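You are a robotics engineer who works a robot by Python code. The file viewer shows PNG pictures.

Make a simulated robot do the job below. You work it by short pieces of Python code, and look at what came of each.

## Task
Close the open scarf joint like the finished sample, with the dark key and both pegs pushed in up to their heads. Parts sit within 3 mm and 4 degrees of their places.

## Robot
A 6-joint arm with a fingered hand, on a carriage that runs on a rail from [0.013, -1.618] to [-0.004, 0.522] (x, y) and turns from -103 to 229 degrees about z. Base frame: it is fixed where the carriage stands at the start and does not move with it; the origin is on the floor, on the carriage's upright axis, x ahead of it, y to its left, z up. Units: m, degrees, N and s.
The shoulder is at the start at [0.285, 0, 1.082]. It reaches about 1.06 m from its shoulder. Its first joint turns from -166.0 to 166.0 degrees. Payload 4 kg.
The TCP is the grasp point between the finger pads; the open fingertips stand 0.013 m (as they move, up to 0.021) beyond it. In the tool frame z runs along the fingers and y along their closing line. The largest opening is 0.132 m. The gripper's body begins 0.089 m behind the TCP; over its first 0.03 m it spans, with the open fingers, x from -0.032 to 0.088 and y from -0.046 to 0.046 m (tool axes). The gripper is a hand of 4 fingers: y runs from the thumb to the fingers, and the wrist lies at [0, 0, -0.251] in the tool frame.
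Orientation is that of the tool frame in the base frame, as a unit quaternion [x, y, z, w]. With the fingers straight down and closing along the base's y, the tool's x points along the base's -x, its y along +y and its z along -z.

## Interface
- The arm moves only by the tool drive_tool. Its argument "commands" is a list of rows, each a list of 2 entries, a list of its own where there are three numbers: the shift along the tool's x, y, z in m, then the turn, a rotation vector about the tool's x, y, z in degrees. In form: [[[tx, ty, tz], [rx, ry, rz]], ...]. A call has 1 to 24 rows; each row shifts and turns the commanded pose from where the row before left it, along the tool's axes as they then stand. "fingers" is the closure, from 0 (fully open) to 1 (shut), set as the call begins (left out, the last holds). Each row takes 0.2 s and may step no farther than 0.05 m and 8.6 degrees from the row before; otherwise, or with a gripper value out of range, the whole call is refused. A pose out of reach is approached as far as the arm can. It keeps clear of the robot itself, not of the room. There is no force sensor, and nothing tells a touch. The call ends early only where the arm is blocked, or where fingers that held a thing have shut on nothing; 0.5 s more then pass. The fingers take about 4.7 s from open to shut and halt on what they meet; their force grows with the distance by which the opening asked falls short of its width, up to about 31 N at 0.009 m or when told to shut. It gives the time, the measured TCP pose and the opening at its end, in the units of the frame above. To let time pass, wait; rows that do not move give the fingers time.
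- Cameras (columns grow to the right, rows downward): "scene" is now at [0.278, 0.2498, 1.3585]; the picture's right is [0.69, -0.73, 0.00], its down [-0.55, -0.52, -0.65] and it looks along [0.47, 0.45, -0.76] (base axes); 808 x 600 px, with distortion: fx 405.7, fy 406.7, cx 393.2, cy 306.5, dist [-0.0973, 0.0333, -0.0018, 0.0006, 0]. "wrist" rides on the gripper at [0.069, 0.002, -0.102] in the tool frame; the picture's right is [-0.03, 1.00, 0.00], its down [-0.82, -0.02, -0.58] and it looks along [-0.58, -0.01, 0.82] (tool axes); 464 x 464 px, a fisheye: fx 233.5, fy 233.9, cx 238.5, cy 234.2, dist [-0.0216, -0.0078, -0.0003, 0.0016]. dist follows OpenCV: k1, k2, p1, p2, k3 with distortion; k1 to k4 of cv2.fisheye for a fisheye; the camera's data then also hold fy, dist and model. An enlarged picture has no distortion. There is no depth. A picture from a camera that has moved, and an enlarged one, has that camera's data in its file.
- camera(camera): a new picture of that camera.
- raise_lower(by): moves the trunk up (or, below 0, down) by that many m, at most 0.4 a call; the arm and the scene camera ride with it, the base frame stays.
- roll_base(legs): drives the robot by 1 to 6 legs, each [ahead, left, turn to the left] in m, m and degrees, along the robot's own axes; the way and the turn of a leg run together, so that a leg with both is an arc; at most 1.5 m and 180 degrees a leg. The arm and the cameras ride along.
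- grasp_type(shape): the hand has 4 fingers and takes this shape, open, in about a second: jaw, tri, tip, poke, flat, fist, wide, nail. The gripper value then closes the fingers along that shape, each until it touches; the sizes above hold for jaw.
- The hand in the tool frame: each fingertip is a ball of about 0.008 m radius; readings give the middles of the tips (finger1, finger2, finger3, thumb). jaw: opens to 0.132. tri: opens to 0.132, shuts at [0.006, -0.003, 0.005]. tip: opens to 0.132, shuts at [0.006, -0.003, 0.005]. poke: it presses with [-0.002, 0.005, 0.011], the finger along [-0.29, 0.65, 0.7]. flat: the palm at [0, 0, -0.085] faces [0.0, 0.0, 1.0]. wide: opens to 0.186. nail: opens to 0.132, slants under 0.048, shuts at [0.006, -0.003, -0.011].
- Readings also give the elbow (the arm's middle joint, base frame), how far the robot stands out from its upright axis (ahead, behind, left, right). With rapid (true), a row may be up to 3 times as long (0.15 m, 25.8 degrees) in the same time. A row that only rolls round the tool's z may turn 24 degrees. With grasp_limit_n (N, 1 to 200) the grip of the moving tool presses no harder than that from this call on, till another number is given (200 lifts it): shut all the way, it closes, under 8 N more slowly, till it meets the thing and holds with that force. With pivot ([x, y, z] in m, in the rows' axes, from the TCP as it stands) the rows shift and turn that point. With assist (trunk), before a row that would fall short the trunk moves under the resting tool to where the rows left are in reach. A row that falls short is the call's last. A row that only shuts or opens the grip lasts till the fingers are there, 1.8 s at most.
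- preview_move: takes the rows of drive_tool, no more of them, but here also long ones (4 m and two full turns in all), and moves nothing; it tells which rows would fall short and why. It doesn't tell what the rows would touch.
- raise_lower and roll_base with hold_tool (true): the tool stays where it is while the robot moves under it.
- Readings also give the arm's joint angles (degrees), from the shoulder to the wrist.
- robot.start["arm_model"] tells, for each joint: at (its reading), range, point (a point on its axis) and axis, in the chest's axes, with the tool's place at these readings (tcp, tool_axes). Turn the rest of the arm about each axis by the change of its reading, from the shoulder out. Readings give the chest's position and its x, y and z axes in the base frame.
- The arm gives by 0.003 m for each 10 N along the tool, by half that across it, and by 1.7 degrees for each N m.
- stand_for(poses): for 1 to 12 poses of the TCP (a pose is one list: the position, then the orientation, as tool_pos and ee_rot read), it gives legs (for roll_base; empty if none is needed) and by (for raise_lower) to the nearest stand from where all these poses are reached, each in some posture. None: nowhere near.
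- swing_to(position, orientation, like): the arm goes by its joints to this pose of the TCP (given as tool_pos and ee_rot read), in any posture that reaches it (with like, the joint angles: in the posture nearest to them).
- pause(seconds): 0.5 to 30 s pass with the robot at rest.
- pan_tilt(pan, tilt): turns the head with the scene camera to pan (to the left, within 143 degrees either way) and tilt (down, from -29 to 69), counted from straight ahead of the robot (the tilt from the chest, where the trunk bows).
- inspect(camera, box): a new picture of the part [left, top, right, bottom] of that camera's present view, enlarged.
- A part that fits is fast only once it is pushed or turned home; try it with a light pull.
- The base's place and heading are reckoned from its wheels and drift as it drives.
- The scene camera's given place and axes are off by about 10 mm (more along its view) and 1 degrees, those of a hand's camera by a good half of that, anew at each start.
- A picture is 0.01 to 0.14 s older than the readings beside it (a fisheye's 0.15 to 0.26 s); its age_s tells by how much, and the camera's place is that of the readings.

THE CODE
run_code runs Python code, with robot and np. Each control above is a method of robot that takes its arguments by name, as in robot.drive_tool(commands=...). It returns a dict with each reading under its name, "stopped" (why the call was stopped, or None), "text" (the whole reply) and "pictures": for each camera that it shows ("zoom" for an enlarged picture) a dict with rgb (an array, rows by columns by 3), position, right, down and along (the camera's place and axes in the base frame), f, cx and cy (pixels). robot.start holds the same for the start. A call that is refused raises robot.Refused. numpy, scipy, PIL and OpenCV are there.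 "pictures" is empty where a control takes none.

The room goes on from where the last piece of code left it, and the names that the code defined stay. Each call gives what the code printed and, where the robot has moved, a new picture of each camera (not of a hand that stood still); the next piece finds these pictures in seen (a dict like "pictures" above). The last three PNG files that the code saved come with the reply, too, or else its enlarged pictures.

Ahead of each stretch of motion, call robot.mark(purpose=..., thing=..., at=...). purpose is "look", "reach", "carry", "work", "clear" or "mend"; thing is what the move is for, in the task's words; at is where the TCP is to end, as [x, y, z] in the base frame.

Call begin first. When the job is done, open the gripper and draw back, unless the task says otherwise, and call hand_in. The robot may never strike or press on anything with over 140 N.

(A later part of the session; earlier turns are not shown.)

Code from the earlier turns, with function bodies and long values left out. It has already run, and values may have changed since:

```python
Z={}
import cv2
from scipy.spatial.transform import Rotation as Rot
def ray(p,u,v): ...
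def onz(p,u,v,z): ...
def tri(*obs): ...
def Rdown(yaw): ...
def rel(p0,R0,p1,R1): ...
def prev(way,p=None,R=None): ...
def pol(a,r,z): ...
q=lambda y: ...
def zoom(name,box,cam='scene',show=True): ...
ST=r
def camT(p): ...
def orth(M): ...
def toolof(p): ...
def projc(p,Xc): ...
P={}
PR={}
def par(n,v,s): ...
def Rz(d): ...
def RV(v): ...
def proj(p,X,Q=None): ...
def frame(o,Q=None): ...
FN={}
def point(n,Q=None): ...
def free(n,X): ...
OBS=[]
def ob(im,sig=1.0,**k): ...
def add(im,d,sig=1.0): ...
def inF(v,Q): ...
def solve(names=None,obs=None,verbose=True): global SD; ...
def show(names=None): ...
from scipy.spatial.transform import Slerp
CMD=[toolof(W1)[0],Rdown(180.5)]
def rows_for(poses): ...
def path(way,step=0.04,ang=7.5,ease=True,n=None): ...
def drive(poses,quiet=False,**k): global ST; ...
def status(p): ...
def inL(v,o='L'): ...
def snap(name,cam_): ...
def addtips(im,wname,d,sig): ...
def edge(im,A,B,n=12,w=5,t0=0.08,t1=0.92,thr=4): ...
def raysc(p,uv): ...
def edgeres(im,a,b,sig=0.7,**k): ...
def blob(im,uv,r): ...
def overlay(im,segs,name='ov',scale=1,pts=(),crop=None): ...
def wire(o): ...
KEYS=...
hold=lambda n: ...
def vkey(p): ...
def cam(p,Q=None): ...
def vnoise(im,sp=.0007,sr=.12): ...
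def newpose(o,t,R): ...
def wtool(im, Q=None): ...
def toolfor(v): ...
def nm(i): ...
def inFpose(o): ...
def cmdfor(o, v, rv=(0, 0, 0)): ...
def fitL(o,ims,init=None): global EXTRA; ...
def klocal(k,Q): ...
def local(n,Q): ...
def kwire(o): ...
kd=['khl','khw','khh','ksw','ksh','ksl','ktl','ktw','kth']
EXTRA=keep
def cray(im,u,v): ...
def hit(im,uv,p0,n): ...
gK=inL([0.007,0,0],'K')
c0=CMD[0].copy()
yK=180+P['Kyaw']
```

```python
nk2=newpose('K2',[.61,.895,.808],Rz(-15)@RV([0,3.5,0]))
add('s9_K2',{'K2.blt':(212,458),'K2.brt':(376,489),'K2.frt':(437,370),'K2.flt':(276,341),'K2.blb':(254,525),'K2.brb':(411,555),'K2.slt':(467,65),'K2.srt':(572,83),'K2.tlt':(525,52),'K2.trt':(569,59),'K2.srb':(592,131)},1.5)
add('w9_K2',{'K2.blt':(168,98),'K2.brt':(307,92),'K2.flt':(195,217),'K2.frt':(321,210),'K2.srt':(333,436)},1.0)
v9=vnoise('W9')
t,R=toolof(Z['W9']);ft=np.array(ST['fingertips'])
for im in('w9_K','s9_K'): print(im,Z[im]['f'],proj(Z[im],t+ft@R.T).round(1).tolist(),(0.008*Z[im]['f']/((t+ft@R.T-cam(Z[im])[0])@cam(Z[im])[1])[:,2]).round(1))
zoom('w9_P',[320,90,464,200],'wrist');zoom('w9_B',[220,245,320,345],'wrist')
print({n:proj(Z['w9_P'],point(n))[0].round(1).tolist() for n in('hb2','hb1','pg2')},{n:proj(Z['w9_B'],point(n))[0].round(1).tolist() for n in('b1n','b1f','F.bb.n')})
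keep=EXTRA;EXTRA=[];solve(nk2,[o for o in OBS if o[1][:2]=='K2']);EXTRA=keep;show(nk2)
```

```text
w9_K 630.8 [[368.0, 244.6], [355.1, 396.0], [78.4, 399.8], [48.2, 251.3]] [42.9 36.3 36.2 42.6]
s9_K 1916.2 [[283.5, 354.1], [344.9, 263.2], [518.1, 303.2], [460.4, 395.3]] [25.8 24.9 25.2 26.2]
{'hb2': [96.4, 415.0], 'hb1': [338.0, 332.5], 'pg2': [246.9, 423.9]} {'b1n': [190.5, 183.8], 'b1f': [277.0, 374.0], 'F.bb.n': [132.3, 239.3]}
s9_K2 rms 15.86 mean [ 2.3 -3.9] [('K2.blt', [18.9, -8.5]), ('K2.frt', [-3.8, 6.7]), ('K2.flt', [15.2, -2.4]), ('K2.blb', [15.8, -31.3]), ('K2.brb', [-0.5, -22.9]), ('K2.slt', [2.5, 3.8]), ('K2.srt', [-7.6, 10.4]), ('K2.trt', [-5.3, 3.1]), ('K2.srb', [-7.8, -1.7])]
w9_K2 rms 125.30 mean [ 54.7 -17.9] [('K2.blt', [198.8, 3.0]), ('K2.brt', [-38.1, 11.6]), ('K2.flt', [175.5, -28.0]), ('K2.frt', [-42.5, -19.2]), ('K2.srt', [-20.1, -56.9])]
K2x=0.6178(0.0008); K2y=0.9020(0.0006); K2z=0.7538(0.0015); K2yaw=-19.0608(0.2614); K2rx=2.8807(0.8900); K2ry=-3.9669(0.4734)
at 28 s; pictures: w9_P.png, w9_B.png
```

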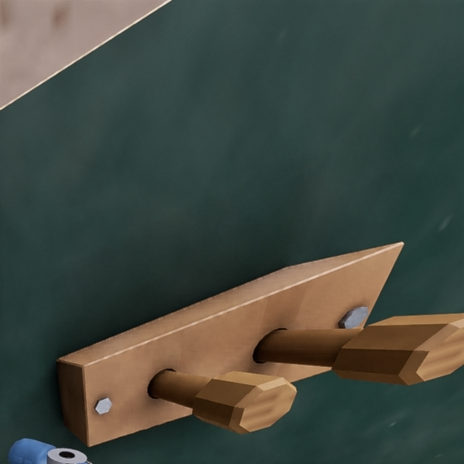

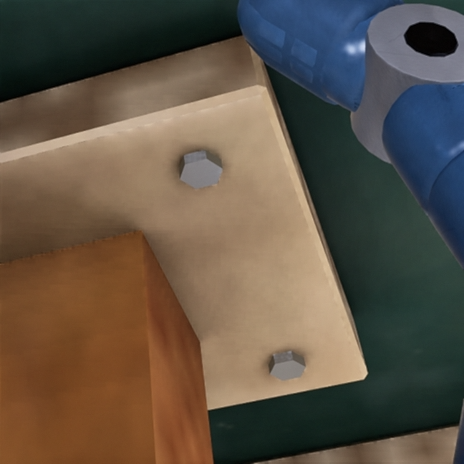

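```python
OBS[:]=[o for o in OBS if o[0]!='w9_K2']
nk2=newpose('K2',[.61,.895,.808],Rz(-15)@RV([0,3.5,0]))
add('w9_K2',{'K2.brt':(168,98),'K2.blt':(307,92),'K2.frt':(195,217),'K2.flt':(321,210),'K2.slt':(333,436)},1.0)
add('w9_P',{'hb2':(104.5,406),'hb1':(357,317),'pg2':(267,409)},1.0)
add('w9_B',{'b1n':(202,173),'b1f':(288,369),'F.bb.n':(141,230)},1.5)
def addtips(im,wname,d,sig):
    ft=np.array(Z[im]['state']['fingertips'])
    for i,uv in d.items():
        n='tip%d@%s'%(i,im)
        def f(Q,x=ft[i]): t,R=wtool(wname,Q);return t+R@x
        FN[n]=f;add(im,{n:uv},sig)
OBS[:]=[o for o in OBS if o[0]!='s2_h']
addtips('s2_h','W2',{0:(230,237),2:(580,481),3:(459,533)},4)
addtips('w9_K','W9',{0:(391,239),1:(368,392),2:(95,396),3:(67,246)},4)
addtips('s9_K','W9',{0:(290,346),1:(352,254),3:(470,389),2:(528,296)},4)
solve();show(KEYS+nk2+v9)
for o in OBS:
    if o[1][:3]=='tip': print(o[1],(proj(Z[o[0]],point(o[1]))[0]-o[2]).round(1),end='; ')
```

```text
s0_a rms 1.46 mean [0.1 0.5] [('b1n', [1.1, 3.4])]
s_step rms 0.97 mean [-0.3  0. ] []
s0_b rms 0.60 mean [0.1 0.1] []
s_loose rms 2.04 mean [1. 1.] [('L.root.n', [2.2, 1.8])]
s0_plate rms 1.47 mean [ 0.1 -0.4] []
s0_pegs rms 2.49 mean [-1.5 -0.6] [('pg2', [-4.1, -0.9])]
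s_sample rms 0.26 mean [ 0.  -0.1] []
s1_F rms 1.07 mean [ 0.4 -0.1] []
s1_L rms 0.69 mean [-0.1  0.1] []
s1_E rms 0.52 mean [0.2 0.1] []
s1_B rms 1.32 mean [0.1 0.6] [('b1n', [0.6, 3.4])]
s1_P rms 14.46 mean [-10.9   0.7] [('hb1', [-5.6, -0.1]), ('hb2', [-13.3, 1.7]), ('pg2', [-24.9, 2.2])]
s1_S rms 0.17 mean [0.  0.1] []
w0 rms 0.98 mean [0.1 0. ] []
w1 rms 1.22 mean [0.  0.2] []
w2a rms 0.41 mean [-0. -0.] []
w2b rms 0.66 mean [-0.1 -0. ] []
W3 rms 0.32 mean [-0.2 -0.3] []
s5_L rms 0.61 mean [-0.1 -0.1] []
s5_E rms 0.75 mean [ 0.1 -0.1] []
W5 rms 1.12 mean [0.8 0.1] [('F.h2.c', [1.6, 0.2])]
s6_L rms 0.88 mean [-0.2  0. ] []
s6_E rms 0.94 mean [-0.   0.2] []
W6 rms 0.30 mean [-0.3  0.1] []
s1_K rms 4.59 mean [-0.6  0.4] [('K.blt', [-8.2, 1.4]), ('K.flt', [-4.6, 0.4]), ('K.blb', [-8.2, -1.3]), ('K.brb', [4.0, 0.5]), ('K.frb', [6.3, -1.3]), ('K.srb', [3.8, 2.2])]
s0_key rms 2.83 mean [ 0.6 -0.2] [('K.brt', [-3.0, -2.5]), ('K.frb', [5.7, 1.8]), ('K.srb', [3.8, 1.9])]
s9_K2 rms 10.30 mean [ 0.9 -5.4] [('K2.blt', [3.4, -10.7]), ('K2.flt', [4.3, -7.5]), ('K2.blb', [2.6, -24.9]), ('K2.brb', [1.4, -17.0]), ('K2.srt', [-2.5, 4.4])]
w9_K2 rms 25.47 mean [  5.  -18.9] [('K2.brt', [16.4, -1.6]), ('K2.blt', [-2.3, -7.1]), ('K2.frt', [12.7, -20.1]), ('K2.flt', [-2.2, -23.0]), ('K2.slt', [0.3, -42.6])]
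w9_P rms 8.21 mean [-4.6  5.4] [('hb2', [-4.5, 8.4]), ('hb1', [-5.7, -0.2]), ('pg2', [-3.6, 8.1])]
w9_B rms 21.41 mean [ 7.6 18.6] [('b1n', [2.0, 21.7]), ('b1f', [13.4, 10.5]), ('F.bb.n', [7.5, 23.5])]
s2_h rms 3.80 mean [1.  2.5] []
w9_K rms 10.66 mean [-4.8  7.8] [('tip0@w9_K', [-12.8, 10.6]), ('tip3@w9_K', [-0.7, 10.5])]
s9_K rms 21.13 mean [-11.7  16.8] [('tip0@s9_K', [-10.1, 13.3]), ('tip1@s9_K', [-6.0, 15.3]), ('tip3@s9_K', [-17.7, 18.6]), ('tip2@s9_K', [-13.0, 20.1])]
scene_tx=0.0078(0.0009); scene_rx=-0.3672(0.0446); scene_ty=0.0008(0.0007); scene_ry=1.4693(0.0790); scene_tz=0.0020(0.0013); scene_rz=-0.3446(0.0832); wrist_tx=-0.0003(0.0005); wrist_rx=0.1950(0.0848); wrist_ty=0.0006(0.0006); wrist_ry=0.1581(0.1035); wrist_tz=-0.0045(0.0009); wrist_rz=0.2780(0.1262); zt=0.8026(0.0010); pl=0.0205(0.0003); W=0.0497(0.0001); H=0.0693(0.0002); Fx=0.8055(0.0007); Fy=0.5772(0.0008); Fyaw=0.3184(0.1077); Lx=0.6434(0.0006); Ly=0.5729(0.0006); Lyaw=9.1698(0.1080); Fs_back=0.2977(0.0007); Ls_back=-0.3278(0.0007); hs=0.0616(0.0001); K2x=0.6049(0.0010); K2y=0.8924(0.0010); K2z=0.7800(0.0013); K2yaw=-18.3179(0.2216); K2rx=0.1767(0.7203); K2ry=-0.5898(0.3951); vw27.6_tx=-0.0009(0.0007); vw27.6_rx=0.1056(0.1334); vw27.6_ty=0.0036(0.0011); vw27.6_ry=-0.0727(0.1226); vw27.6_tz=-0.0013(0.0009); vw27.6_rz=-2.4471(0.1651)
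tip0@s2_h [-1.4  3.8]; tip2@s2_h [0.1 1.4]; tip3@s2_h [4.5 2.2]; tip0@w9_K [-12.8  10.6]; tip1@w9_K [-3.9  4.9]; tip2@w9_K [-1.7  5.1]; tip3@w9_K [-0.7 10.5]; tip0@s9_K [-10.1  13.3]; tip1@s9_K [-6.  15.3]; tip3@s9_K [-17.7  18.6]; tip2@s9_K [-13.   20.1];
at 28 s; pictures: none, as the robot has not moved
```

```python
v9=vnoise('W9')
def ctri(*obs):
    A=np.zeros((3,3));b=np.zeros(3);rs=[cray(im,*uv) for im,uv in obs]
    for o,d in rs: M=np.eye(3)-np.outer(d,d);A+=M;b+=M@o
    X=np.linalg.solve(A,b);return X,[round(float(np.linalg.norm(np.cross(X-o,d))*1e3),2) for o,d in rs]
for n in('K2.brt','K2.blt','K2.frt','K2.flt','K2.slt'): print(n,ctri(*[(o[0],o[2]) for o in OBS if o[1]==n]))
for k in('W9','w9_K','w9_K2','w9_P','w9_B','s9_K','s9_K2','s1_K'): print(k,Z[k]['position'],Z[k]['along'],Z[k]['f'],Z[k]['cx'],Z[k]['cy'],Z[k]['age_s'])
```

```text
K2.brt (array([0.5792, 0.8806, 0.7959]), [3.64, 3.64])
K2.blt (array([0.5895, 0.9108, 0.7902]), [3.39, 3.39])
K2.frt (array([0.6019, 0.8739, 0.7962]), [5.13, 5.13])
K2.flt (array([0.6124, 0.904 , 0.7904]), [5.02, 5.02])
K2.slt (array([0.6682, 0.8809, 0.7948]), [8.31, 8.31])
W9 [0.6006 0.9293 0.9643] [ 0.5428 -0.2002 -0.8156] 233.5 238.5 234.2 0.214
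w9_K [0.6006 0.9293 0.9644] [ 0.5428 -0.2001 -0.8156] 630.8 226.7 357.6 0.214
w9_K2 [0.6006 0.9293 0.9644] [ 0.5428 -0.2001 -0.8156] 607.4 402.4 513.9 0.214
w9_P [0.6006 0.9293 0.9644] [ 0.5428 -0.2001 -0.8156] 233.1 -36.0 499.7 0.214
w9_B [0.6006 0.9293 0.9644] [ 0.5428 -0.2001 -0.8156] 933.7 85.4 -43.2 0.214
s9_K [0.2952 0.6766 1.3578] [ 0.64   -0.0514 -0.7667] 1916.2 1298.8 183.6 0.04
s9_K2 [0.2952 0.6766 1.3578] [ 0.64   -0.0514 -0.7667] 3586.0 1901.1 -433.6 0.04
s1_K [0.2952 0.6766 1.3577] [ 0.64   -0.0514 -0.7667] 3696.5 2019.2 -106.8 0.017
at 28 s; pictures: none, as the robot has not moved
```

```python
OBS[:]=[o for o in OBS if o[0] not in('w9_K2','s9_K2','w9_P','w9_B','w9_K','s9_K')]
def settle(s=0.5):
    global ST
    ST=robot.pause(seconds=s);print('t',ST['t'],'err mm',((np.array(ST['tool_pos'])-CMD[0])*1e3).round(1))
settle(1.0);status(snap('W10','wrist'))
zoom('w10_P',[320,90,464,200],'wrist',show=False);zoom('w10_B',[220,245,320,345],'wrist',show=False);zoom('s10_K',[130,270,290,390],show=False);zoom('w10_K',[165,120,315,270],'wrist',show=False)
zoom('s10_K2',[188,355,268,420]);zoom('w10_K2',[125,85,255,215],'wrist')
def track(a,b,uv,r=14,s=25):
    A=Z[a]['rgb'].astype(np.float32);B=Z[b]['rgb'].astype(np.float32)
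    T=cv2.getRectSubPix(A,(2*r+1,2*r+1),tuple(map(float,uv)));S=cv2.getRectSubPix(B,(2*(r+s)+1,)*2,tuple(map(float,uv)))
    m=cv2.matchTemplate(S,T,cv2.TM_CCOEFF_NORMED);j,i=np.unravel_index(m[1:-1,1:-1].argmax(),(2*s-1,)*2);i+=1;j+=1
    f=lambda a,b,c:.5*(a-c)/(a-2*b+c)
    return np.array(uv)+[i-s+f(*m[j,i-1:i+2]),j-s+f(*m[j-1:j+2,i])],float(m[j,i])
print(track('w9_B','w10_B',(202,173),25),track('w9_P','w10_P',(104.5,406)),track('s9_K','s10_K',(290,346),35),track('w9_K','w10_K',(391,239),50))
```

```text
t 28.9 err mm [0.7 1.2 0.7]
cam-derived TCP [0.6654 0.9051 0.8626] err mm [ 0.6  0.6 -0. ] rot [-0.12 -0.03 -0.23]
(array([201.9729, 171.9323]), 0.9836544394493103) (array([104.1278, 405.5577]), 0.9707887768745422) (array([290.064 , 345.9176]), 0.9983370900154114) (array([391.023 , 238.9954]), 0.9992088675498962)
at 29 s; pictures: scene, wrist, s10_K2.png, w10_K2.png
```

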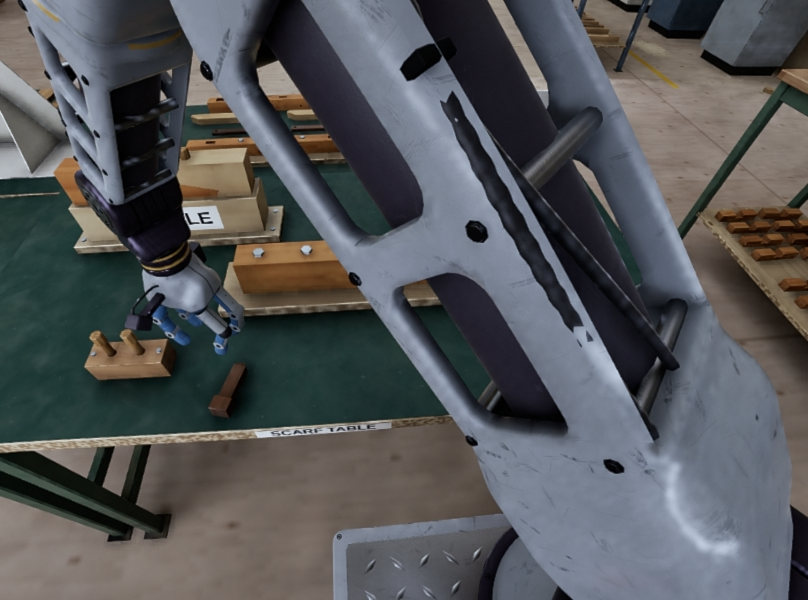

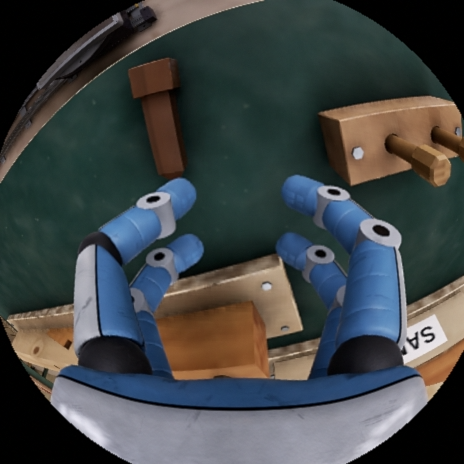

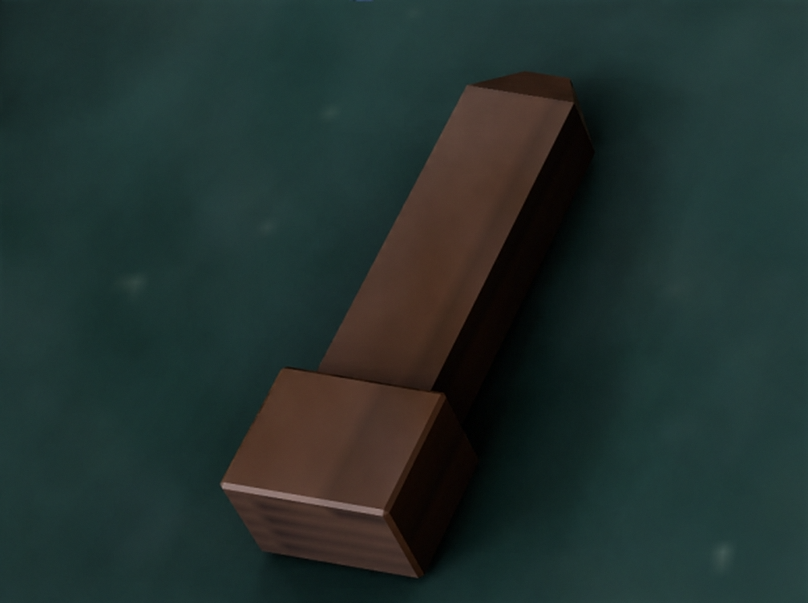

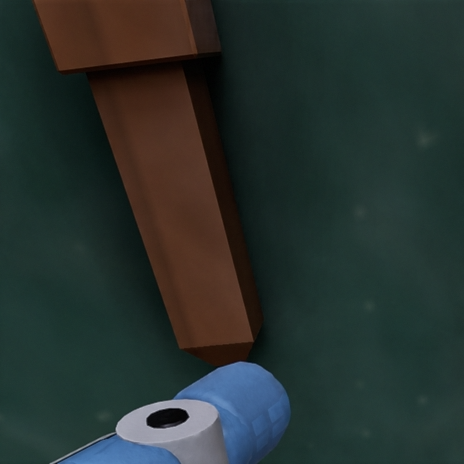

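```python
nk2=newpose('K2',[.605,.885,.808],Rz(-15)@RV([0,3.5,0]))
for n in v9: del P[n],PR[n]
v10=vnoise('W10')
add('s10_K2',{'K2.blt':(220,485),'K2.brt':(386,513),'K2.frt':(445,392),'K2.flt':(283,366),'K2.blb':(262,551),'K2.brb':(421,578),'K2.slt':(467,86),'K2.srt':(574,102),'K2.tlt':(523,71),'K2.trt':(570,78),'K2.srb':(594,150)},1.5)
add('w10_K2',{'K2.frt':(58,73),'K2.flt':(199,56),'K2.flb':(222,52),'K2.slt':(253,342),'K2.srt':(179,349),'K2.slb':(263,322)},1.0)
add('w10_P',{'hb2':(104.1,405.6),'hb1':(356.5,316.5),'pg2':(266.6,408.6)},1.0)
add('w10_B',{'b1n':(202,172),'b1f':(288,368),'F.bb.n':(141,229)},1.5)
addtips('w10_K','W10',{0:(391,239),1:(368,392),2:(95,396),3:(67,246)},4)
addtips('s10_K','W10',{0:(290,346),1:(352,254),3:(470,389),2:(528,296)},4)
solve();show(KEYS+nk2+v10+kd)
for o in OBS:
    if o[1][:3]=='tip': print(o[1],(proj(Z[o[0]],point(o[1]))[0]-o[2]).round(1),end='; ')
```

```text
s0_a rms 0.68 mean [ 0.1 -0.1] []
s_step rms 1.06 mean [-0.2  0.2] []
s0_b rms 0.60 mean [ 0.1 -0. ] []
s_loose rms 1.97 mean [1.  0.9] [('L.root.n', [2.2, 1.7])]
s0_plate rms 1.26 mean [-0.  -0.4] []
s0_pegs rms 0.62 mean [-0.4  0.2] []
s_sample rms 0.44 mean [ 0.1 -0.4] []
s1_F rms 0.97 mean [ 0.3 -0.1] []
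s1_L rms 0.62 mean [ 0.1 -0. ] []
s1_E rms 0.34 mean [-0.  0.] []
s1_B rms 0.68 mean [0.1 0.1] []
s1_P rms 0.64 mean [-0.1  0.2] []
s1_S rms 0.29 mean [0.  0.3] []
w0 rms 0.54 mean [-0.1 -0. ] []
w1 rms 0.40 mean [0.  0.1] []
w2a rms 0.59 mean [-0.1 -0. ] []
w2b rms 0.48 mean [ 0.1 -0.1] []
W3 rms 0.36 mean [-0.1 -0.3] []
s5_L rms 0.60 mean [-0.1 -0.1] []
s5_E rms 0.83 mean [ 0.1 -0.1] []
W5 rms 1.07 mean [0.7 0.1] [('F.h2.c', [1.4, 0.4])]
s6_L rms 0.87 mean [-0.3  0.1] []
s6_E rms 1.07 mean [0.1 0.2] []
W6 rms 0.24 mean [-0.2  0.1] []
s1_K rms 1.83 mean [-0.1  0.2] [('K.blb', [-3.5, -2.1])]
s0_key rms 2.29 mean [ 0.1 -0.3] [('K.brt', [-2.4, -2.9]), ('K.trb', [0.9, -4.0])]
s2_h rms 5.72 mean [-5.2  0.5] []
s10_K2 rms 1.18 mean [ 0.  -0.1] []
w10_K2 rms 1.46 mean [-0.1 -0.2] []
w10_P rms 0.50 mean [-0.   0.4] []
w10_B rms 0.80 mean [0.1 0.2] []
w10_K rms 4.69 mean [0.1 1.2] []
s10_K rms 3.00 mean [ 0.7 -0.9] []
scene_tx=0.0085(0.0009); scene_rx=-0.4707(0.0399); scene_ty=0.0015(0.0007); scene_ry=1.4315(0.0725); scene_tz=-0.0026(0.0011); scene_rz=-0.4583(0.0757); wrist_tx=-0.0014(0.0005); wrist_rx=0.3390(0.0764); wrist_ty=0.0023(0.0004); wrist_ry=0.1789(0.0964); wrist_tz=-0.0041(0.0008); wrist_rz=0.0695(0.1124); zt=0.8010(0.0010); pl=0.0199(0.0003); W=0.0501(0.0001); H=0.0697(0.0002); Fx=0.8055(0.0007); Fy=0.5769(0.0006); Fyaw=0.3626(0.0992); Lx=0.6418(0.0006); Ly=0.5721(0.0005); Lyaw=9.2794(0.0988); Fs_back=0.3002(0.0006); Ls_back=-0.3302(0.0006); hs=0.0620(0.0001); K2x=0.5781(0.0008); K2y=0.8789(0.0007); K2z=0.8113(0.0010); K2yaw=-14.6086(0.1514); K2rx=-0.2940(0.4243); K2ry=3.0283(0.2193); vw28.9_tx=0.0008(0.0007); vw28.9_rx=-0.0000(0.1015); vw28.9_ty=-0.0008(0.0007); vw28.9_ry=-0.0244(0.0959); vw28.9_tz=-0.0006(0.0005); vw28.9_rz=-0.0347(0.0792); khl=0.0215(0.0001); khw=0.0275(0.0002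); khh=0.0215(0.0002); ksw=0.0193(0.0002); ksh=0.0151(0.0003); ksl=0.0584(0.0002); ktl=0.0080(0.0002); ktw=0.0084(0.0003); kth=0.0044(0.0004)
tip0@s2_h [-5.2  2.2]; tip2@s2_h [-7.7 -0.3]; tip3@s2_h [-2.8 -0.2]; tip0@w10_K [-6.7  3.6]; tip1@w10_K [ 0.8 -0.3]; tip2@w10_K [ 2.  -1.1]; tip3@w10_K [4.2 2.5]; tip0@s10_K [ 3.6 -1.2]; tip1@s10_K [2.5 1.1]; tip3@s10_K [-1.3 -2.9]; tip2@s10_K [-1.9 -0.8];
at 29 s; pictures: none, as the robot has not moved
```

```python
gK=inL([0.0065,0,0],'K2');gK[2]=P['zt']+0.0162;yK=180+P['K2yaw']
off=np.array([.0008,.0003,0])
ps=path([(gK+[.012,.004,.034]-off,Rdown(yK)),(gK+[0,0,.018]-off,Rdown(yK)),(gK-off,Rdown(yK))],step=.02)
t=robot.preview_move(commands=rows_for(ps))['text'];print(t)
if t.startswith('every'):
    robot.mark(purpose='reach',thing='dark key',at=gK.tolist())
    drive(ps)
    status(snap('W11','wrist'));zoom('w11_K',[160,165,310,315],'wrist');zoom('s11_K',[175,345,285,430]);
```

```text
every row is in reach
fingertips at the last pose, as now bent (base frame): [[0.573, 0.912, 0.813], [0.608, 0.903, 0.813], [0.593, 0.845, 0.813], [0.558, 0.854, 0.813]]
t 30.6 rows 7 stopped None cmd [0.5836 0.877  0.8172] err mm [-0.   1.8 -0.9] rot [ 0.26  0.2  -0.1 ] w 0.045
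 tips [[0.0178, 0.0298, 0.0044], [-0.0186, 0.0307, 0.0048], [-0.0178, -0.0303, 0.0048], [0.0181, -0.0301, 0.0046]] 
 joints [-51.2, 38.1, 0.0, 116.8, 0.6, 25.1, -24.1] chest [0.2811, 0.4948, 1.0821]
cam-derived TCP [0.5848 0.8774 0.8152] err mm [ 1.2  0.4 -2. ] rot [ 0.11  0.22 -0.26]
at 31 s; pictures: scene, wrist, w11_K.png, s11_K.png
```

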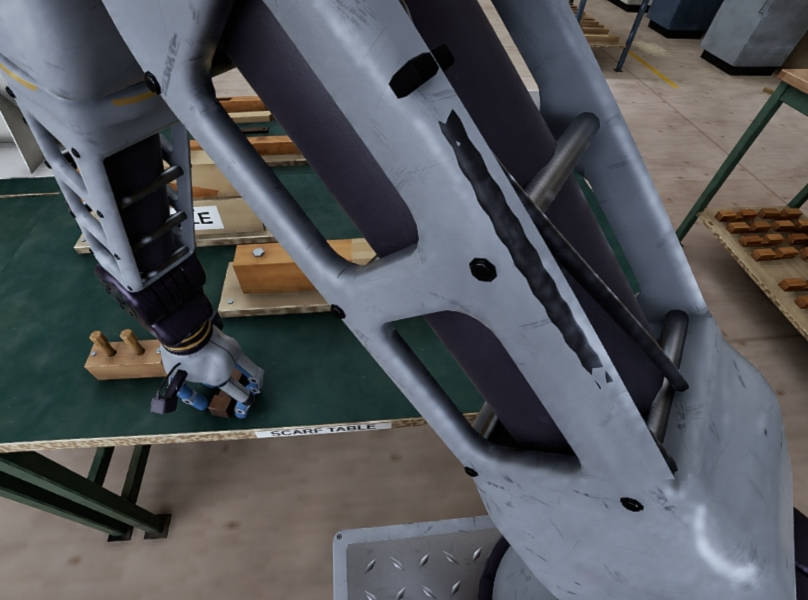

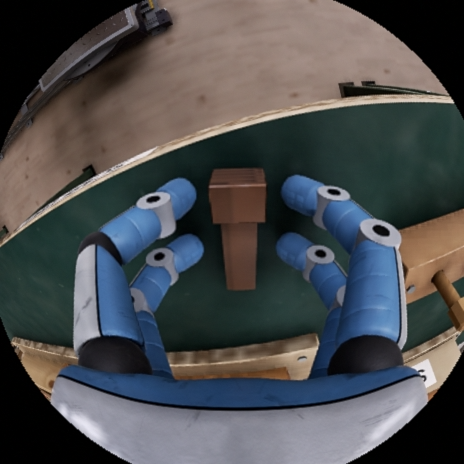

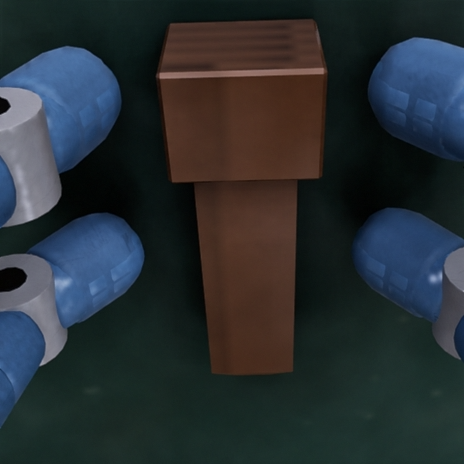

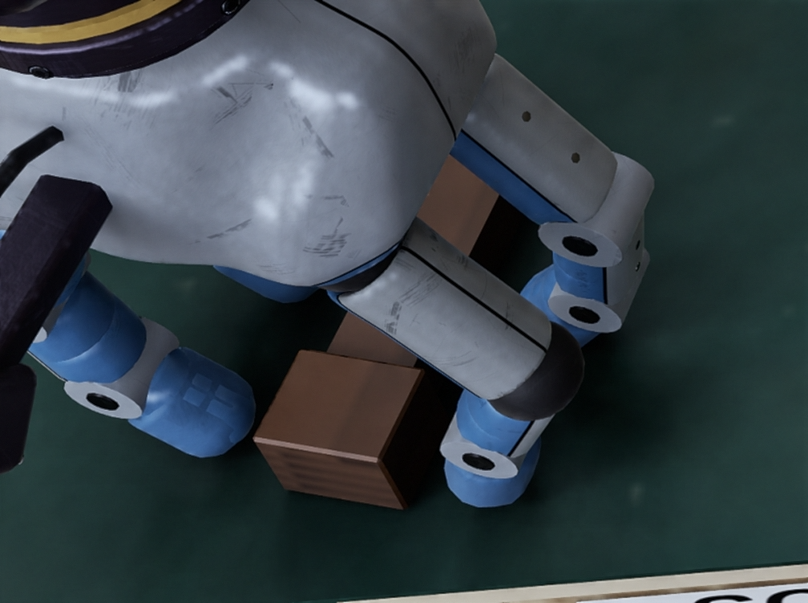

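```python
drive(hold(2),fingers=1.0,grasp_limit_n=20)
status(snap('W12','wrist'));zoom('w12_K',[160,165,310,315],'wrist');zoom('s12_K',[175,345,285,430]);
```

```text
t 32.6 rows 2 stopped None cmd [0.5836 0.877  0.8172] err mm [ 0.1  1.8 -0.7] rot [ 0.26  0.2  -0.1 ] w 0.0223
 tips [[0.0188, 0.0182, 0.0051], [-0.0183, 0.0139, 0.0041], [-0.0182, -0.0141, 0.0039], [0.0185, -0.0186, 0.0039]] 
 joints [-51.1, 38.1, 0.0, 116.8, 0.7, 25.1, -24.1] chest [0.2811, 0.4948, 1.0822]
cam-derived TCP [0.5849 0.8773 0.8155] err mm [ 1.3  0.3 -1.7] rot [ 0.11  0.21 -0.26]
at 33 s; pictures: scene, wrist, w12_K.png, s12_K.png
```

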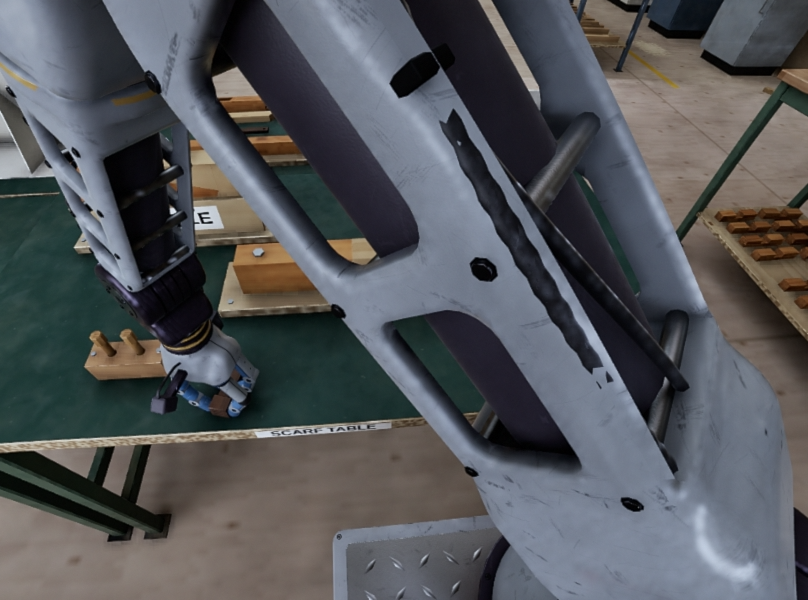

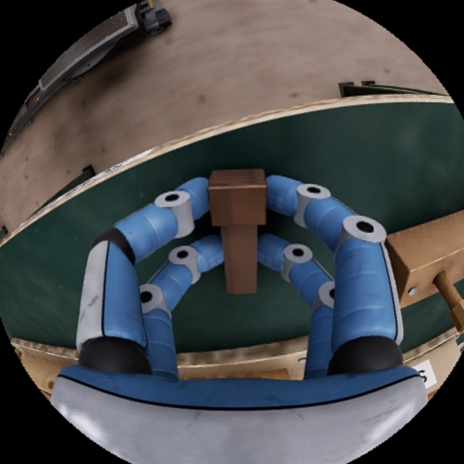

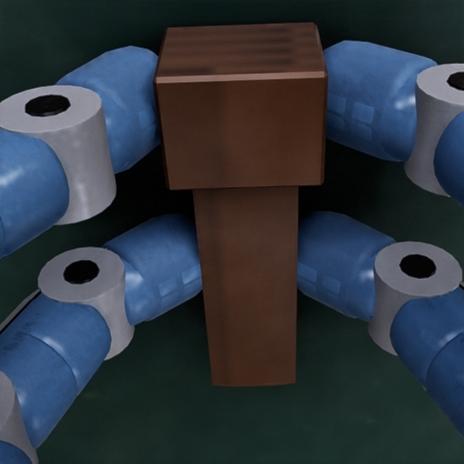

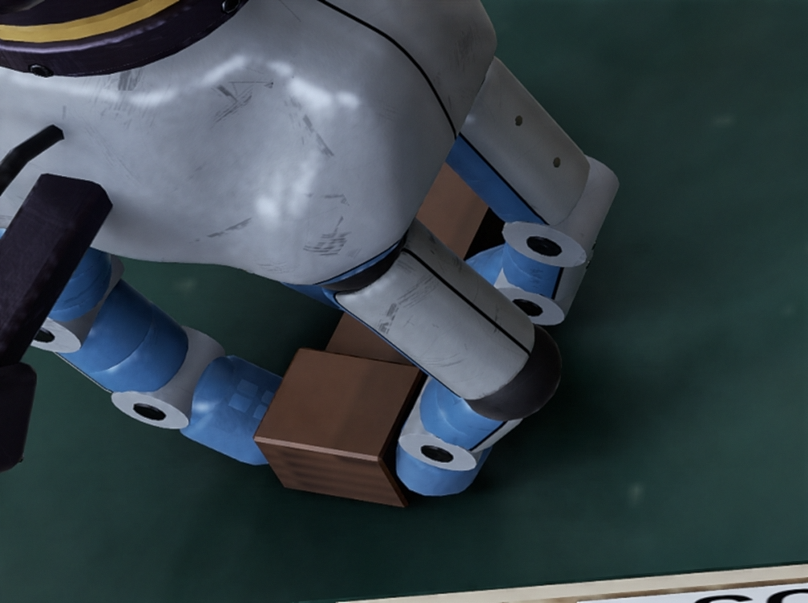

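```python
nk3=newpose('K3',*frame('K2'))
o3=[('w12_K','K3.'+k,np.array(v,float),1.0) for k,v in {'brt':(155,80),'blt':(328,75),'brb':(166,27),'blb':(317,22),'frt':(168,189),'flt':(324,185),'srt':(211,384),'slt':(296,383)}.items()]+[('s12_K','K3.'+k,np.array(v,float),1.5) for k,v in {'blt':(254,438),'brt':(380,458),'frt':(423,365),'flt':(299,347),'blb':(286,488),'brb':(407,507)}.items()]
v12=vnoise('W12')
def lsolve(ns,obs,ex=(),verbose=True):
    global EXTRA
    keep=EXTRA;EXTRA=list(ex)
    try: solve(ns,obs,verbose)
    finally: EXTRA=keep
lsolve(nk3+v12,o3);show(nk3+v12)
t,R=wtool('W12');tk,Rk=frame('K3');GK=(Rk.T@(t-tk),Rk.T@R);print(GK[0],Rot.from_matrix(GK[1]@Rdown(180).T).as_rotvec(degrees=True))
slope=np.degrees(np.arctan2(P['Fz_root']-P['Fz_sb'],P['Fs_root']-P['Fs_sb']))
slot=np.mean([local(n,P) for n in('F.sb.n','F.st.n','L.sb.n','L.st.n')],0);print(slope,slot)
KL=P['ksl']+P['ktl']
def keypose(depth):
    tf,Rf=frame('F');return tf+Rf@(slot+[depth-KL,0,0]),Rf@RV([slope,0,0])
def ktool(depth): tk,Rk=keypose(depth);return tk+Rk@GK[0],Rk@GK[1]
pre=ktool(-0.010);print(pre[0])
c0=CMD[0].copy();sl=Slerp([0,1],Rot.from_matrix([CMD[1],pre[1]]))
ps=path([(c0+[0.002,-0.005,.03],CMD[1]),(np.array([.64,.73,.885]),sl(.55).as_matrix()),(pre[0]+[-.025,.012,.005],pre[1]),pre],step=.035)
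t=robot.preview_move(commands=rows_for(ps))['text'];print(t)
if t.startswith('every'):
    robot.mark(purpose='carry',thing='dark key',at=ktool(0.028)[0].tolist())
    drive(ps);settle()
    status(snap('W13','wrist'));zoom('w13_K',[160,165,325,330],'wrist');zoom('w13_J',[100,240,380,385],'wrist');zoom('s13_K',[345,225,485,330]);
```

```text
w12_K rms 1.14 mean [ 0. -0.] []
s12_K rms 1.64 mean [ 0.  -0.1] []
K3x=0.5784(0.0004); K3y=0.8789(0.0003); K3z=0.8122(0.0007); K3yaw=-14.2691(0.1965); K3rx=0.1030(0.3655); K3ry=2.6737(0.2514); vw32.6_tx=-0.0005(0.0004); vw32.6_rx=-0.0124(0.1150); vw32.6_ty=0.0003(0.0004); vw32.6_ry=0.0397(0.1157); vw32.6_tz=-0.0002(0.0006); vw32.6_rz=0.0531(0.1198)
[0.006  0.0002 0.0033] [-0.0556 -2.4026 -0.5421]
14.864415135153317 [-0.025  -0.0001  0.0346]
[0.71   0.5755 0.8588]
every row is in reach
fingertips at the last pose, as now bent (base frame): [[0.691, 0.596, 0.859], [0.727, 0.592, 0.86], [0.727, 0.564, 0.853], [0.691, 0.56, 0.85]]
t 35.6 rows 13 stopped None cmd [0.71   0.5755 0.8588] err mm [-2.1  1.1  0.2] rot [-0.1   0.13 -0.3 ] w 0.0223
 tips [[0.0188, 0.0182, 0.0051], [-0.0183, 0.0139, 0.0041], [-0.0182, -0.0141, 0.0039], [0.0185, -0.0186, 0.0039]] 
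 joints [-2.0, 28.8, 0.0, 128.9, 38.0, 24.1, -121.9] chest [0.281, 0.4948, 1.0822]
t 36.1 err mm [-2.1  1.5  0.3]
cam-derived TCP [0.7089 0.5758 0.8592] err mm [-1.1  0.4  0.3] rot [-0.31  0.19 -0.2 ]
at 36 s; pictures: scene, wrist, w13_K.png, w13_J.png, s13_K.png
```

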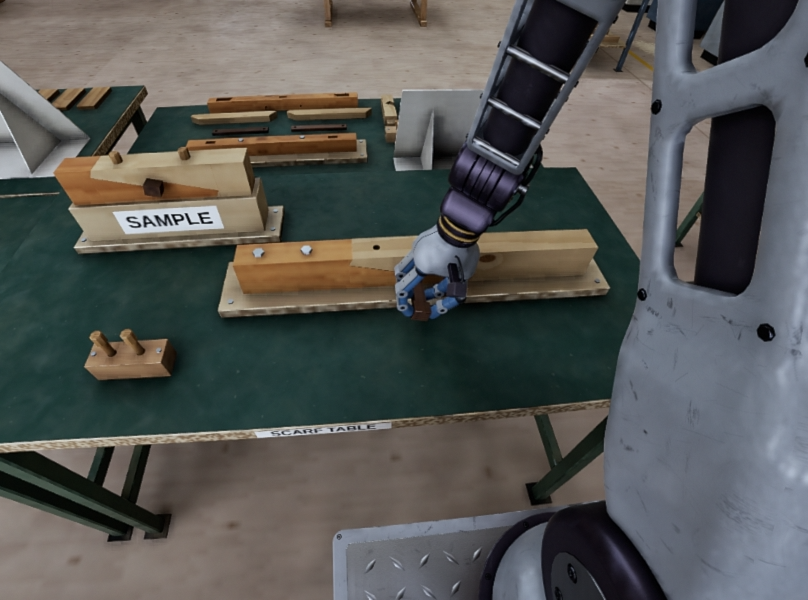

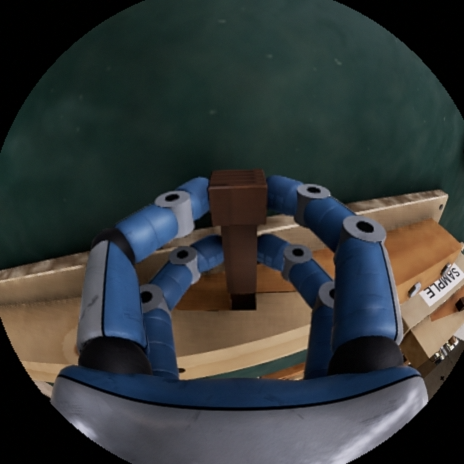

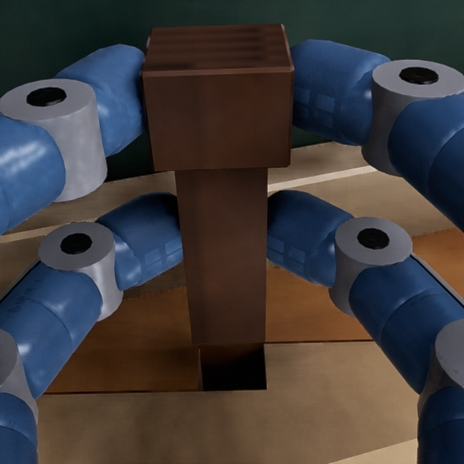

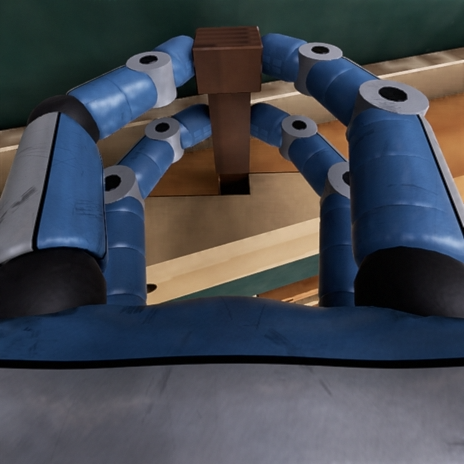

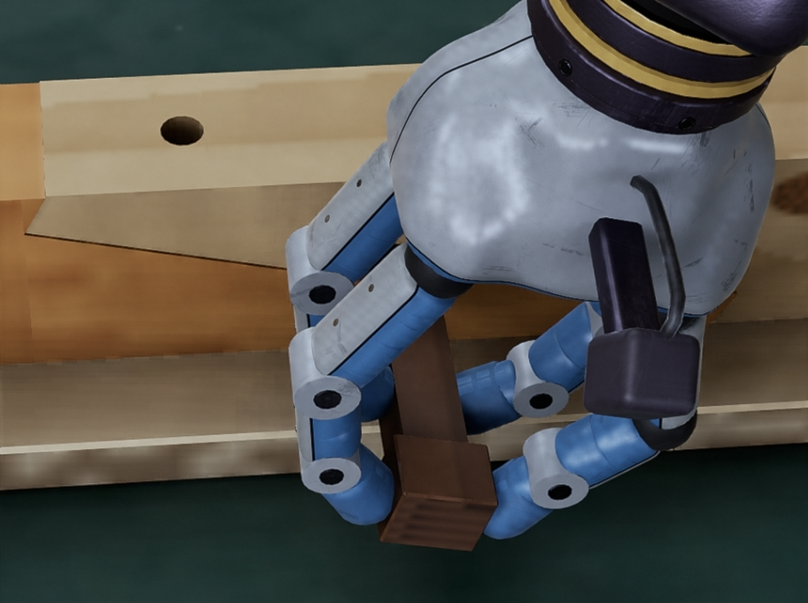

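```python
zoom('s13_j',[335,232,375,272]);zoom('s13_E',[495,195,635,300],show=False)
tf,Rf=frame('F');n13=newpose('L13',tf,Rf)
for n,s in(('L13z',.0001),('L13rx',.02),('L13ry',.1)): PR[n]=(PR[n][0],s)
o='L13';L='s13_K';E='s13_E'
ex=[edgeres(L,o+'.tb.f',o+'.bt.f',t0=.02,t1=.24,n=8,w=6),edgeres(L,o+'.tb.n',o+'.bt.n',t0=.02,t1=.2,n=6,w=6,thr=2),edgeres(E,o+'.tb.f',o+'.bt.f',t0=.8,t1=.98,n=6,w=6),edgeres(E,o+'.tb.n',o+'.bt.n',t0=.8,t1=.98,n=6,w=6,thr=2),edgeres(E,o+'.bt.n',o+'.bt.f',n=4,w=6)]
lsolve(n13,[(L,o+'.h1.c',blob(L,(182,131),28),.4)],ex);inFpose(o)
print('F far edge residual',edgeres(L,'F.over.f','F.bt.f',t0=.01,t1=.045,n=3)(P)*.7)
v13=vnoise('W13');t,R=wtool('W13');Rk=R@GK[1].T;nk4=newpose('K4',t-Rk@GK[0],Rk)
def mk(im,pre,d,s): return [(im,pre+k,np.array(v,float),s) for k,v in d.items()]
o4=mk('w13_K','K4.',{'brt':(142,74),'blt':(294,69),'brb':(152,27),'blb':(283,23),'frt':(154,170),'flt':(290,167),'srt':(191,345),'slt':(266,344)},1)+mk('s13_K','K4.',{'blt':(402,492),'brt':(498,502),'flt':(395,434),'frt':(488,444),'blb':(380,541),'brb':(473,551)},1.2)+mk('w13_K','',{'L13.sb.n':(267,389.5),'F.st.n':(202,391)},1)
lsolve(nk4+v13,o4,[edgeres('w13_J','L13.tb.n','L13.bt.n',t0=.17,t1=.33,n=5,w=4)]);show(v13)
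def keyerr(o):
    tk,Rk=frame(o);t0,R0=keypose(0);tip=R0.T@(tk+Rk@[KL,0,0]-t0)-[KL,0,0];rv=Rot.from_matrix(R0.T@Rk).as_rotvec(degrees=True)
    print(o,'tip (depth,left,up) mm',(tip*1e3).round(2),'shoulder',((R0.T@(tk-t0))*1e3).round(2),'rot',rv.round(2));return tip,rv
keyerr('K4');show(nk4)
overlay('w13_K',kwire('K4')+[('F.sb.n','F.st.n'),('F.st.n','F.tip.n'),('L13.sb.n','L13.st.n'),('F.sb.n','F.root.n')],scale=2)
```

```text
s13_K rms 0.35 mean [ 0.3 -0.2] []
L13 in F mm [1.08 0.17 0.05] rot [-0.01 -0.05  0.05]
F far edge residual [0.4354 0.5212 0.4887]
w13_K rms 1.78 mean [-0.3 -0.3] [('F.st.n', [-3.5, -2.6])]
s13_K rms 1.34 mean [0.3 0.2] []
vw36.1_tx=-0.0002(0.0004); vw36.1_rx=-0.0449(0.1142); vw36.1_ty=-0.0004(0.0003); vw36.1_ry=0.1094(0.1185); vw36.1_tz=-0.0005(0.0004); vw36.1_rz=-0.1184(0.1157)
K4 tip (depth,left,up) mm [-11.18  -0.87   0.2 ] shoulder [-11.17  -0.29  -0.39] rot [-0.59 -0.51 -0.51]
K4x=0.7029(0.0004); K4y=0.5759(0.0001); K4z=0.8551(0.0005); K4yaw=-0.2141(0.2128); K4rx=14.2763(0.3901); K4ry=-0.3715(0.2756)
at 36 s; pictures: s13_j.png, ov.png
```

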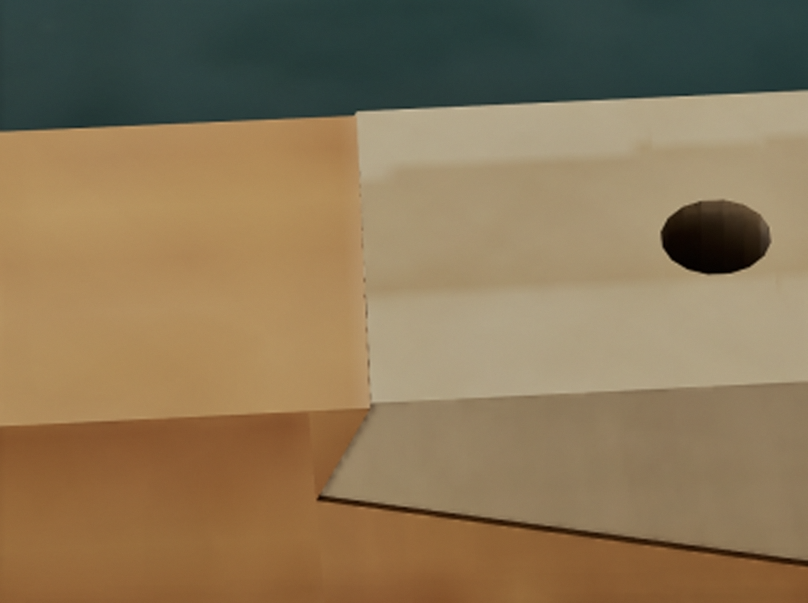

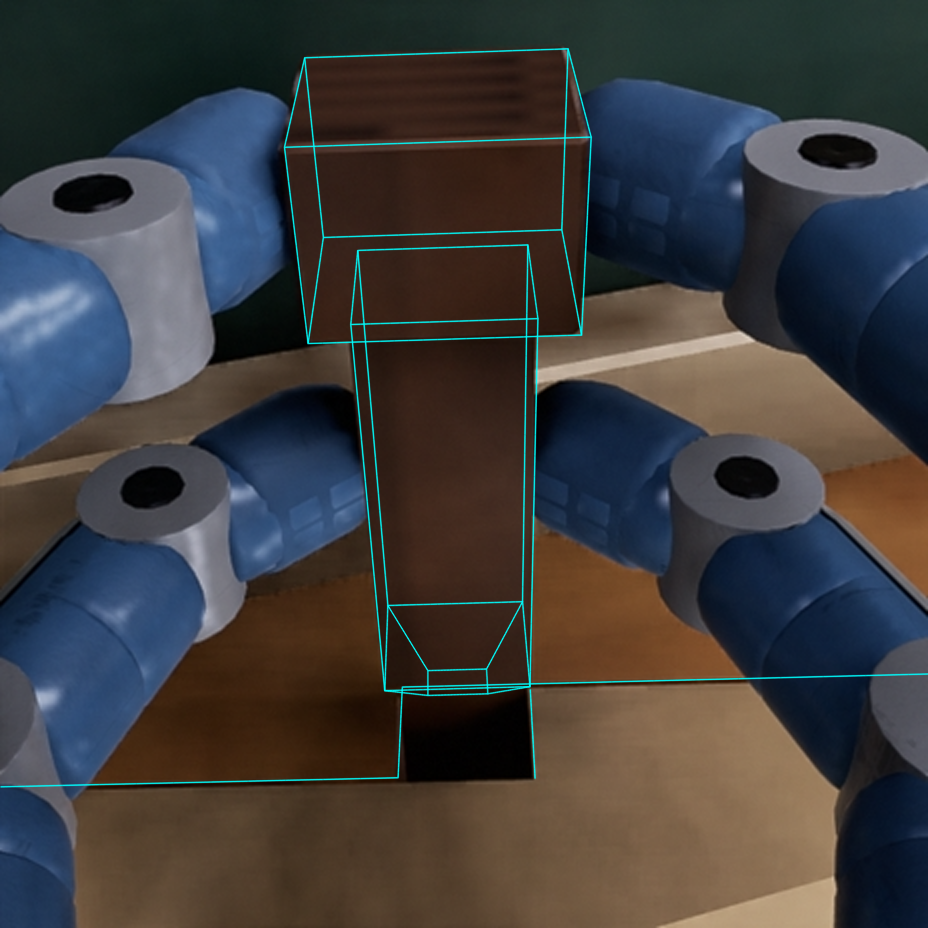

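```python
def kcmd(o,depth,dl=0,du=0):
    tk,Rk=frame(o);t0,R0=keypose(depth);D=R0@Rk.T
    return t0+R0@[0,dl,du]+D@(CMD[0]-tk),D@CMD[1]
ps=[kcmd('K4',d,-.0002,-.0003) for d in(-.005,.002,.008,.013)]
robot.mark(purpose='work',thing='dark key',at=kcmd('K4',.028)[0].tolist())
drive(ps)
status(snap('W14','wrist'));zoom('w14_K',[160,165,325,330],'wrist');zoom('s14_j',[335,232,375,272]);zoom('s14_K',[345,225,485,330]);
print(track('w13_K','w14_K',(218,72),r=60,s=8),track('s13_j','s14_j',(715,237),r=60))
```

```text
t 37.4 rows 4 stopped None cmd [0.7342 0.5757 0.8589] err mm [-2.1  1.   0. ] rot [ 0.11  0.01 -0.18] w 0.0223
 tips [[0.0188, 0.0182, 0.0051], [-0.0183, 0.0139, 0.0041], [-0.0182, -0.0141, 0.0039], [0.0185, -0.0186, 0.0039]] 
 joints [-1.5, 30.7, 0.0, 124.5, 35.8, 27.0, -120.4] chest [0.281, 0.4948, 1.0822]
cam-derived TCP [0.7317 0.5762 0.8588] err mm [-2.6  0.5 -0. ] rot [ 0.01  0.12 -0.01]
(array([217.86  ,  71.7994]), 0.9149283766746521) (array([714.2867, 237.0576]), 0.9986331462860107)
at 37 s; pictures: scene, wrist, w14_K.png, s14_j.png, s14_K.png
```

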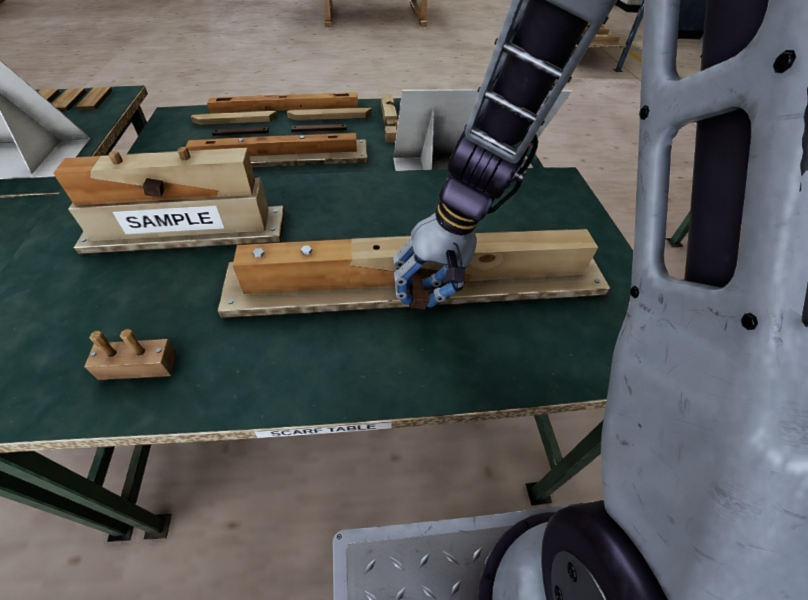

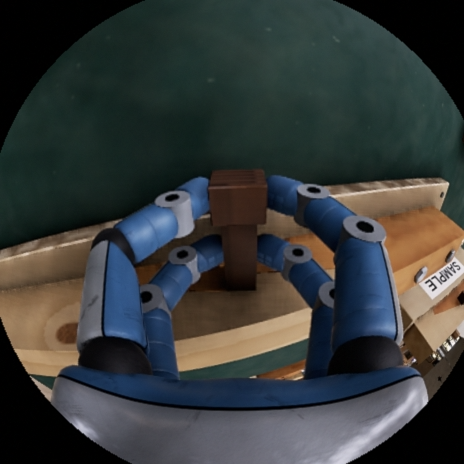

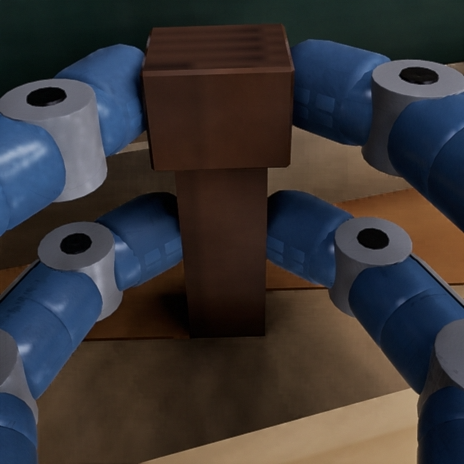

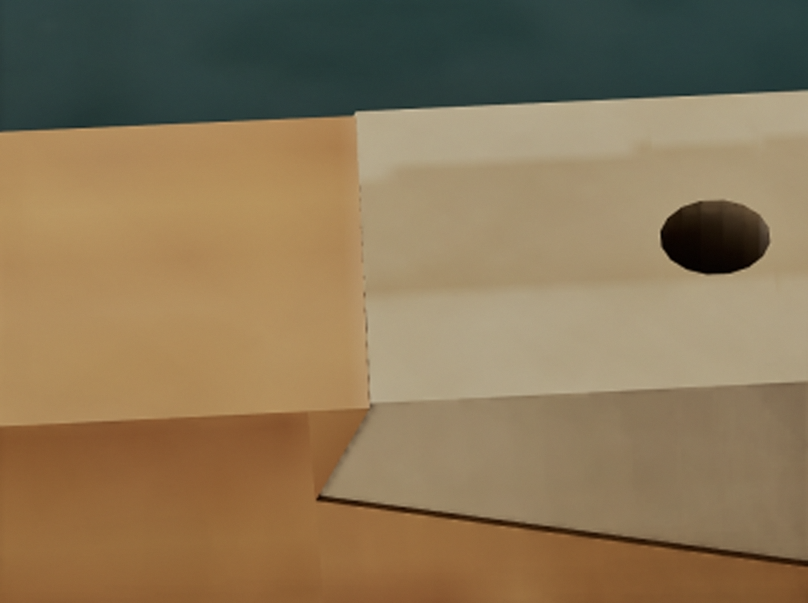

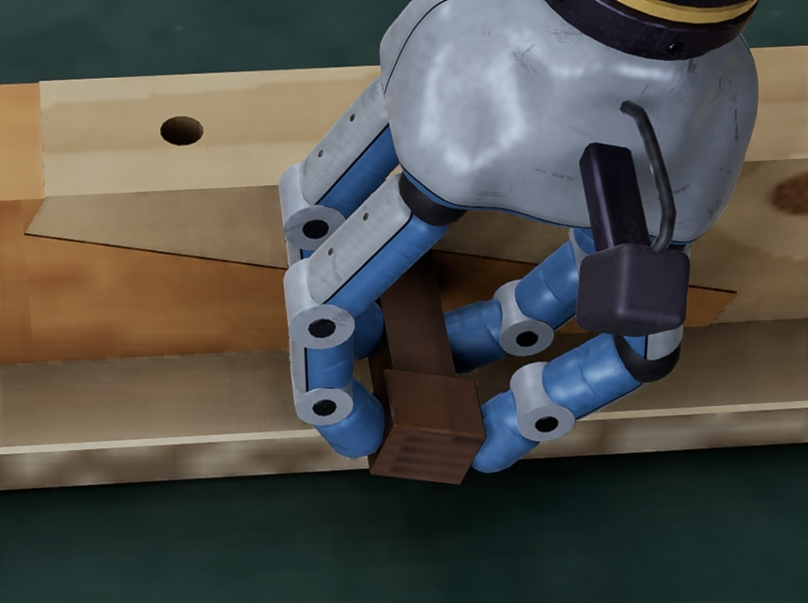

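```python
drive([kcmd('K4',d,-.0003,-.0003) for d in(.018,.024,.029)])
status(snap('W15','wrist'));zoom('w15_K',[160,165,325,330],'wrist');zoom('s15_j',[335,232,375,272],show=False);zoom('s15_K',[345,225,485,330]);
print(track('w13_K','w15_K',(218,72),r=60,s=8),track('s13_j','s15_j',(715,237),r=60))
```

```text
t 38.3 rows 3 stopped None cmd [0.7744 0.5762 0.8587] err mm [-17.3   1.2   1.6] rot [-0.02  1.3  -1.03] w 0.0224
 tips [[0.0188, 0.0182, 0.0051], [-0.0176, 0.0137, 0.0038], [-0.0182, -0.0151, 0.0045], [0.0188, -0.0185, 0.0043]] 
 joints [-1.2, 33.4, 0.0, 118.8, 32.2, 31.2, -115.8] chest [0.2807, 0.4942, 1.0828]
cam-derived TCP [0.7588 0.5766 0.8593] err mm [-15.6   0.3   0.5] rot [-0.1   1.46 -1.14]
(array([216.7929,  69.9168]), 0.6039388179779053) (array([712.9665, 215.7506]), 0.997222900390625)
at 38 s; pictures: scene, wrist, w15_K.png, s15_K.png
```

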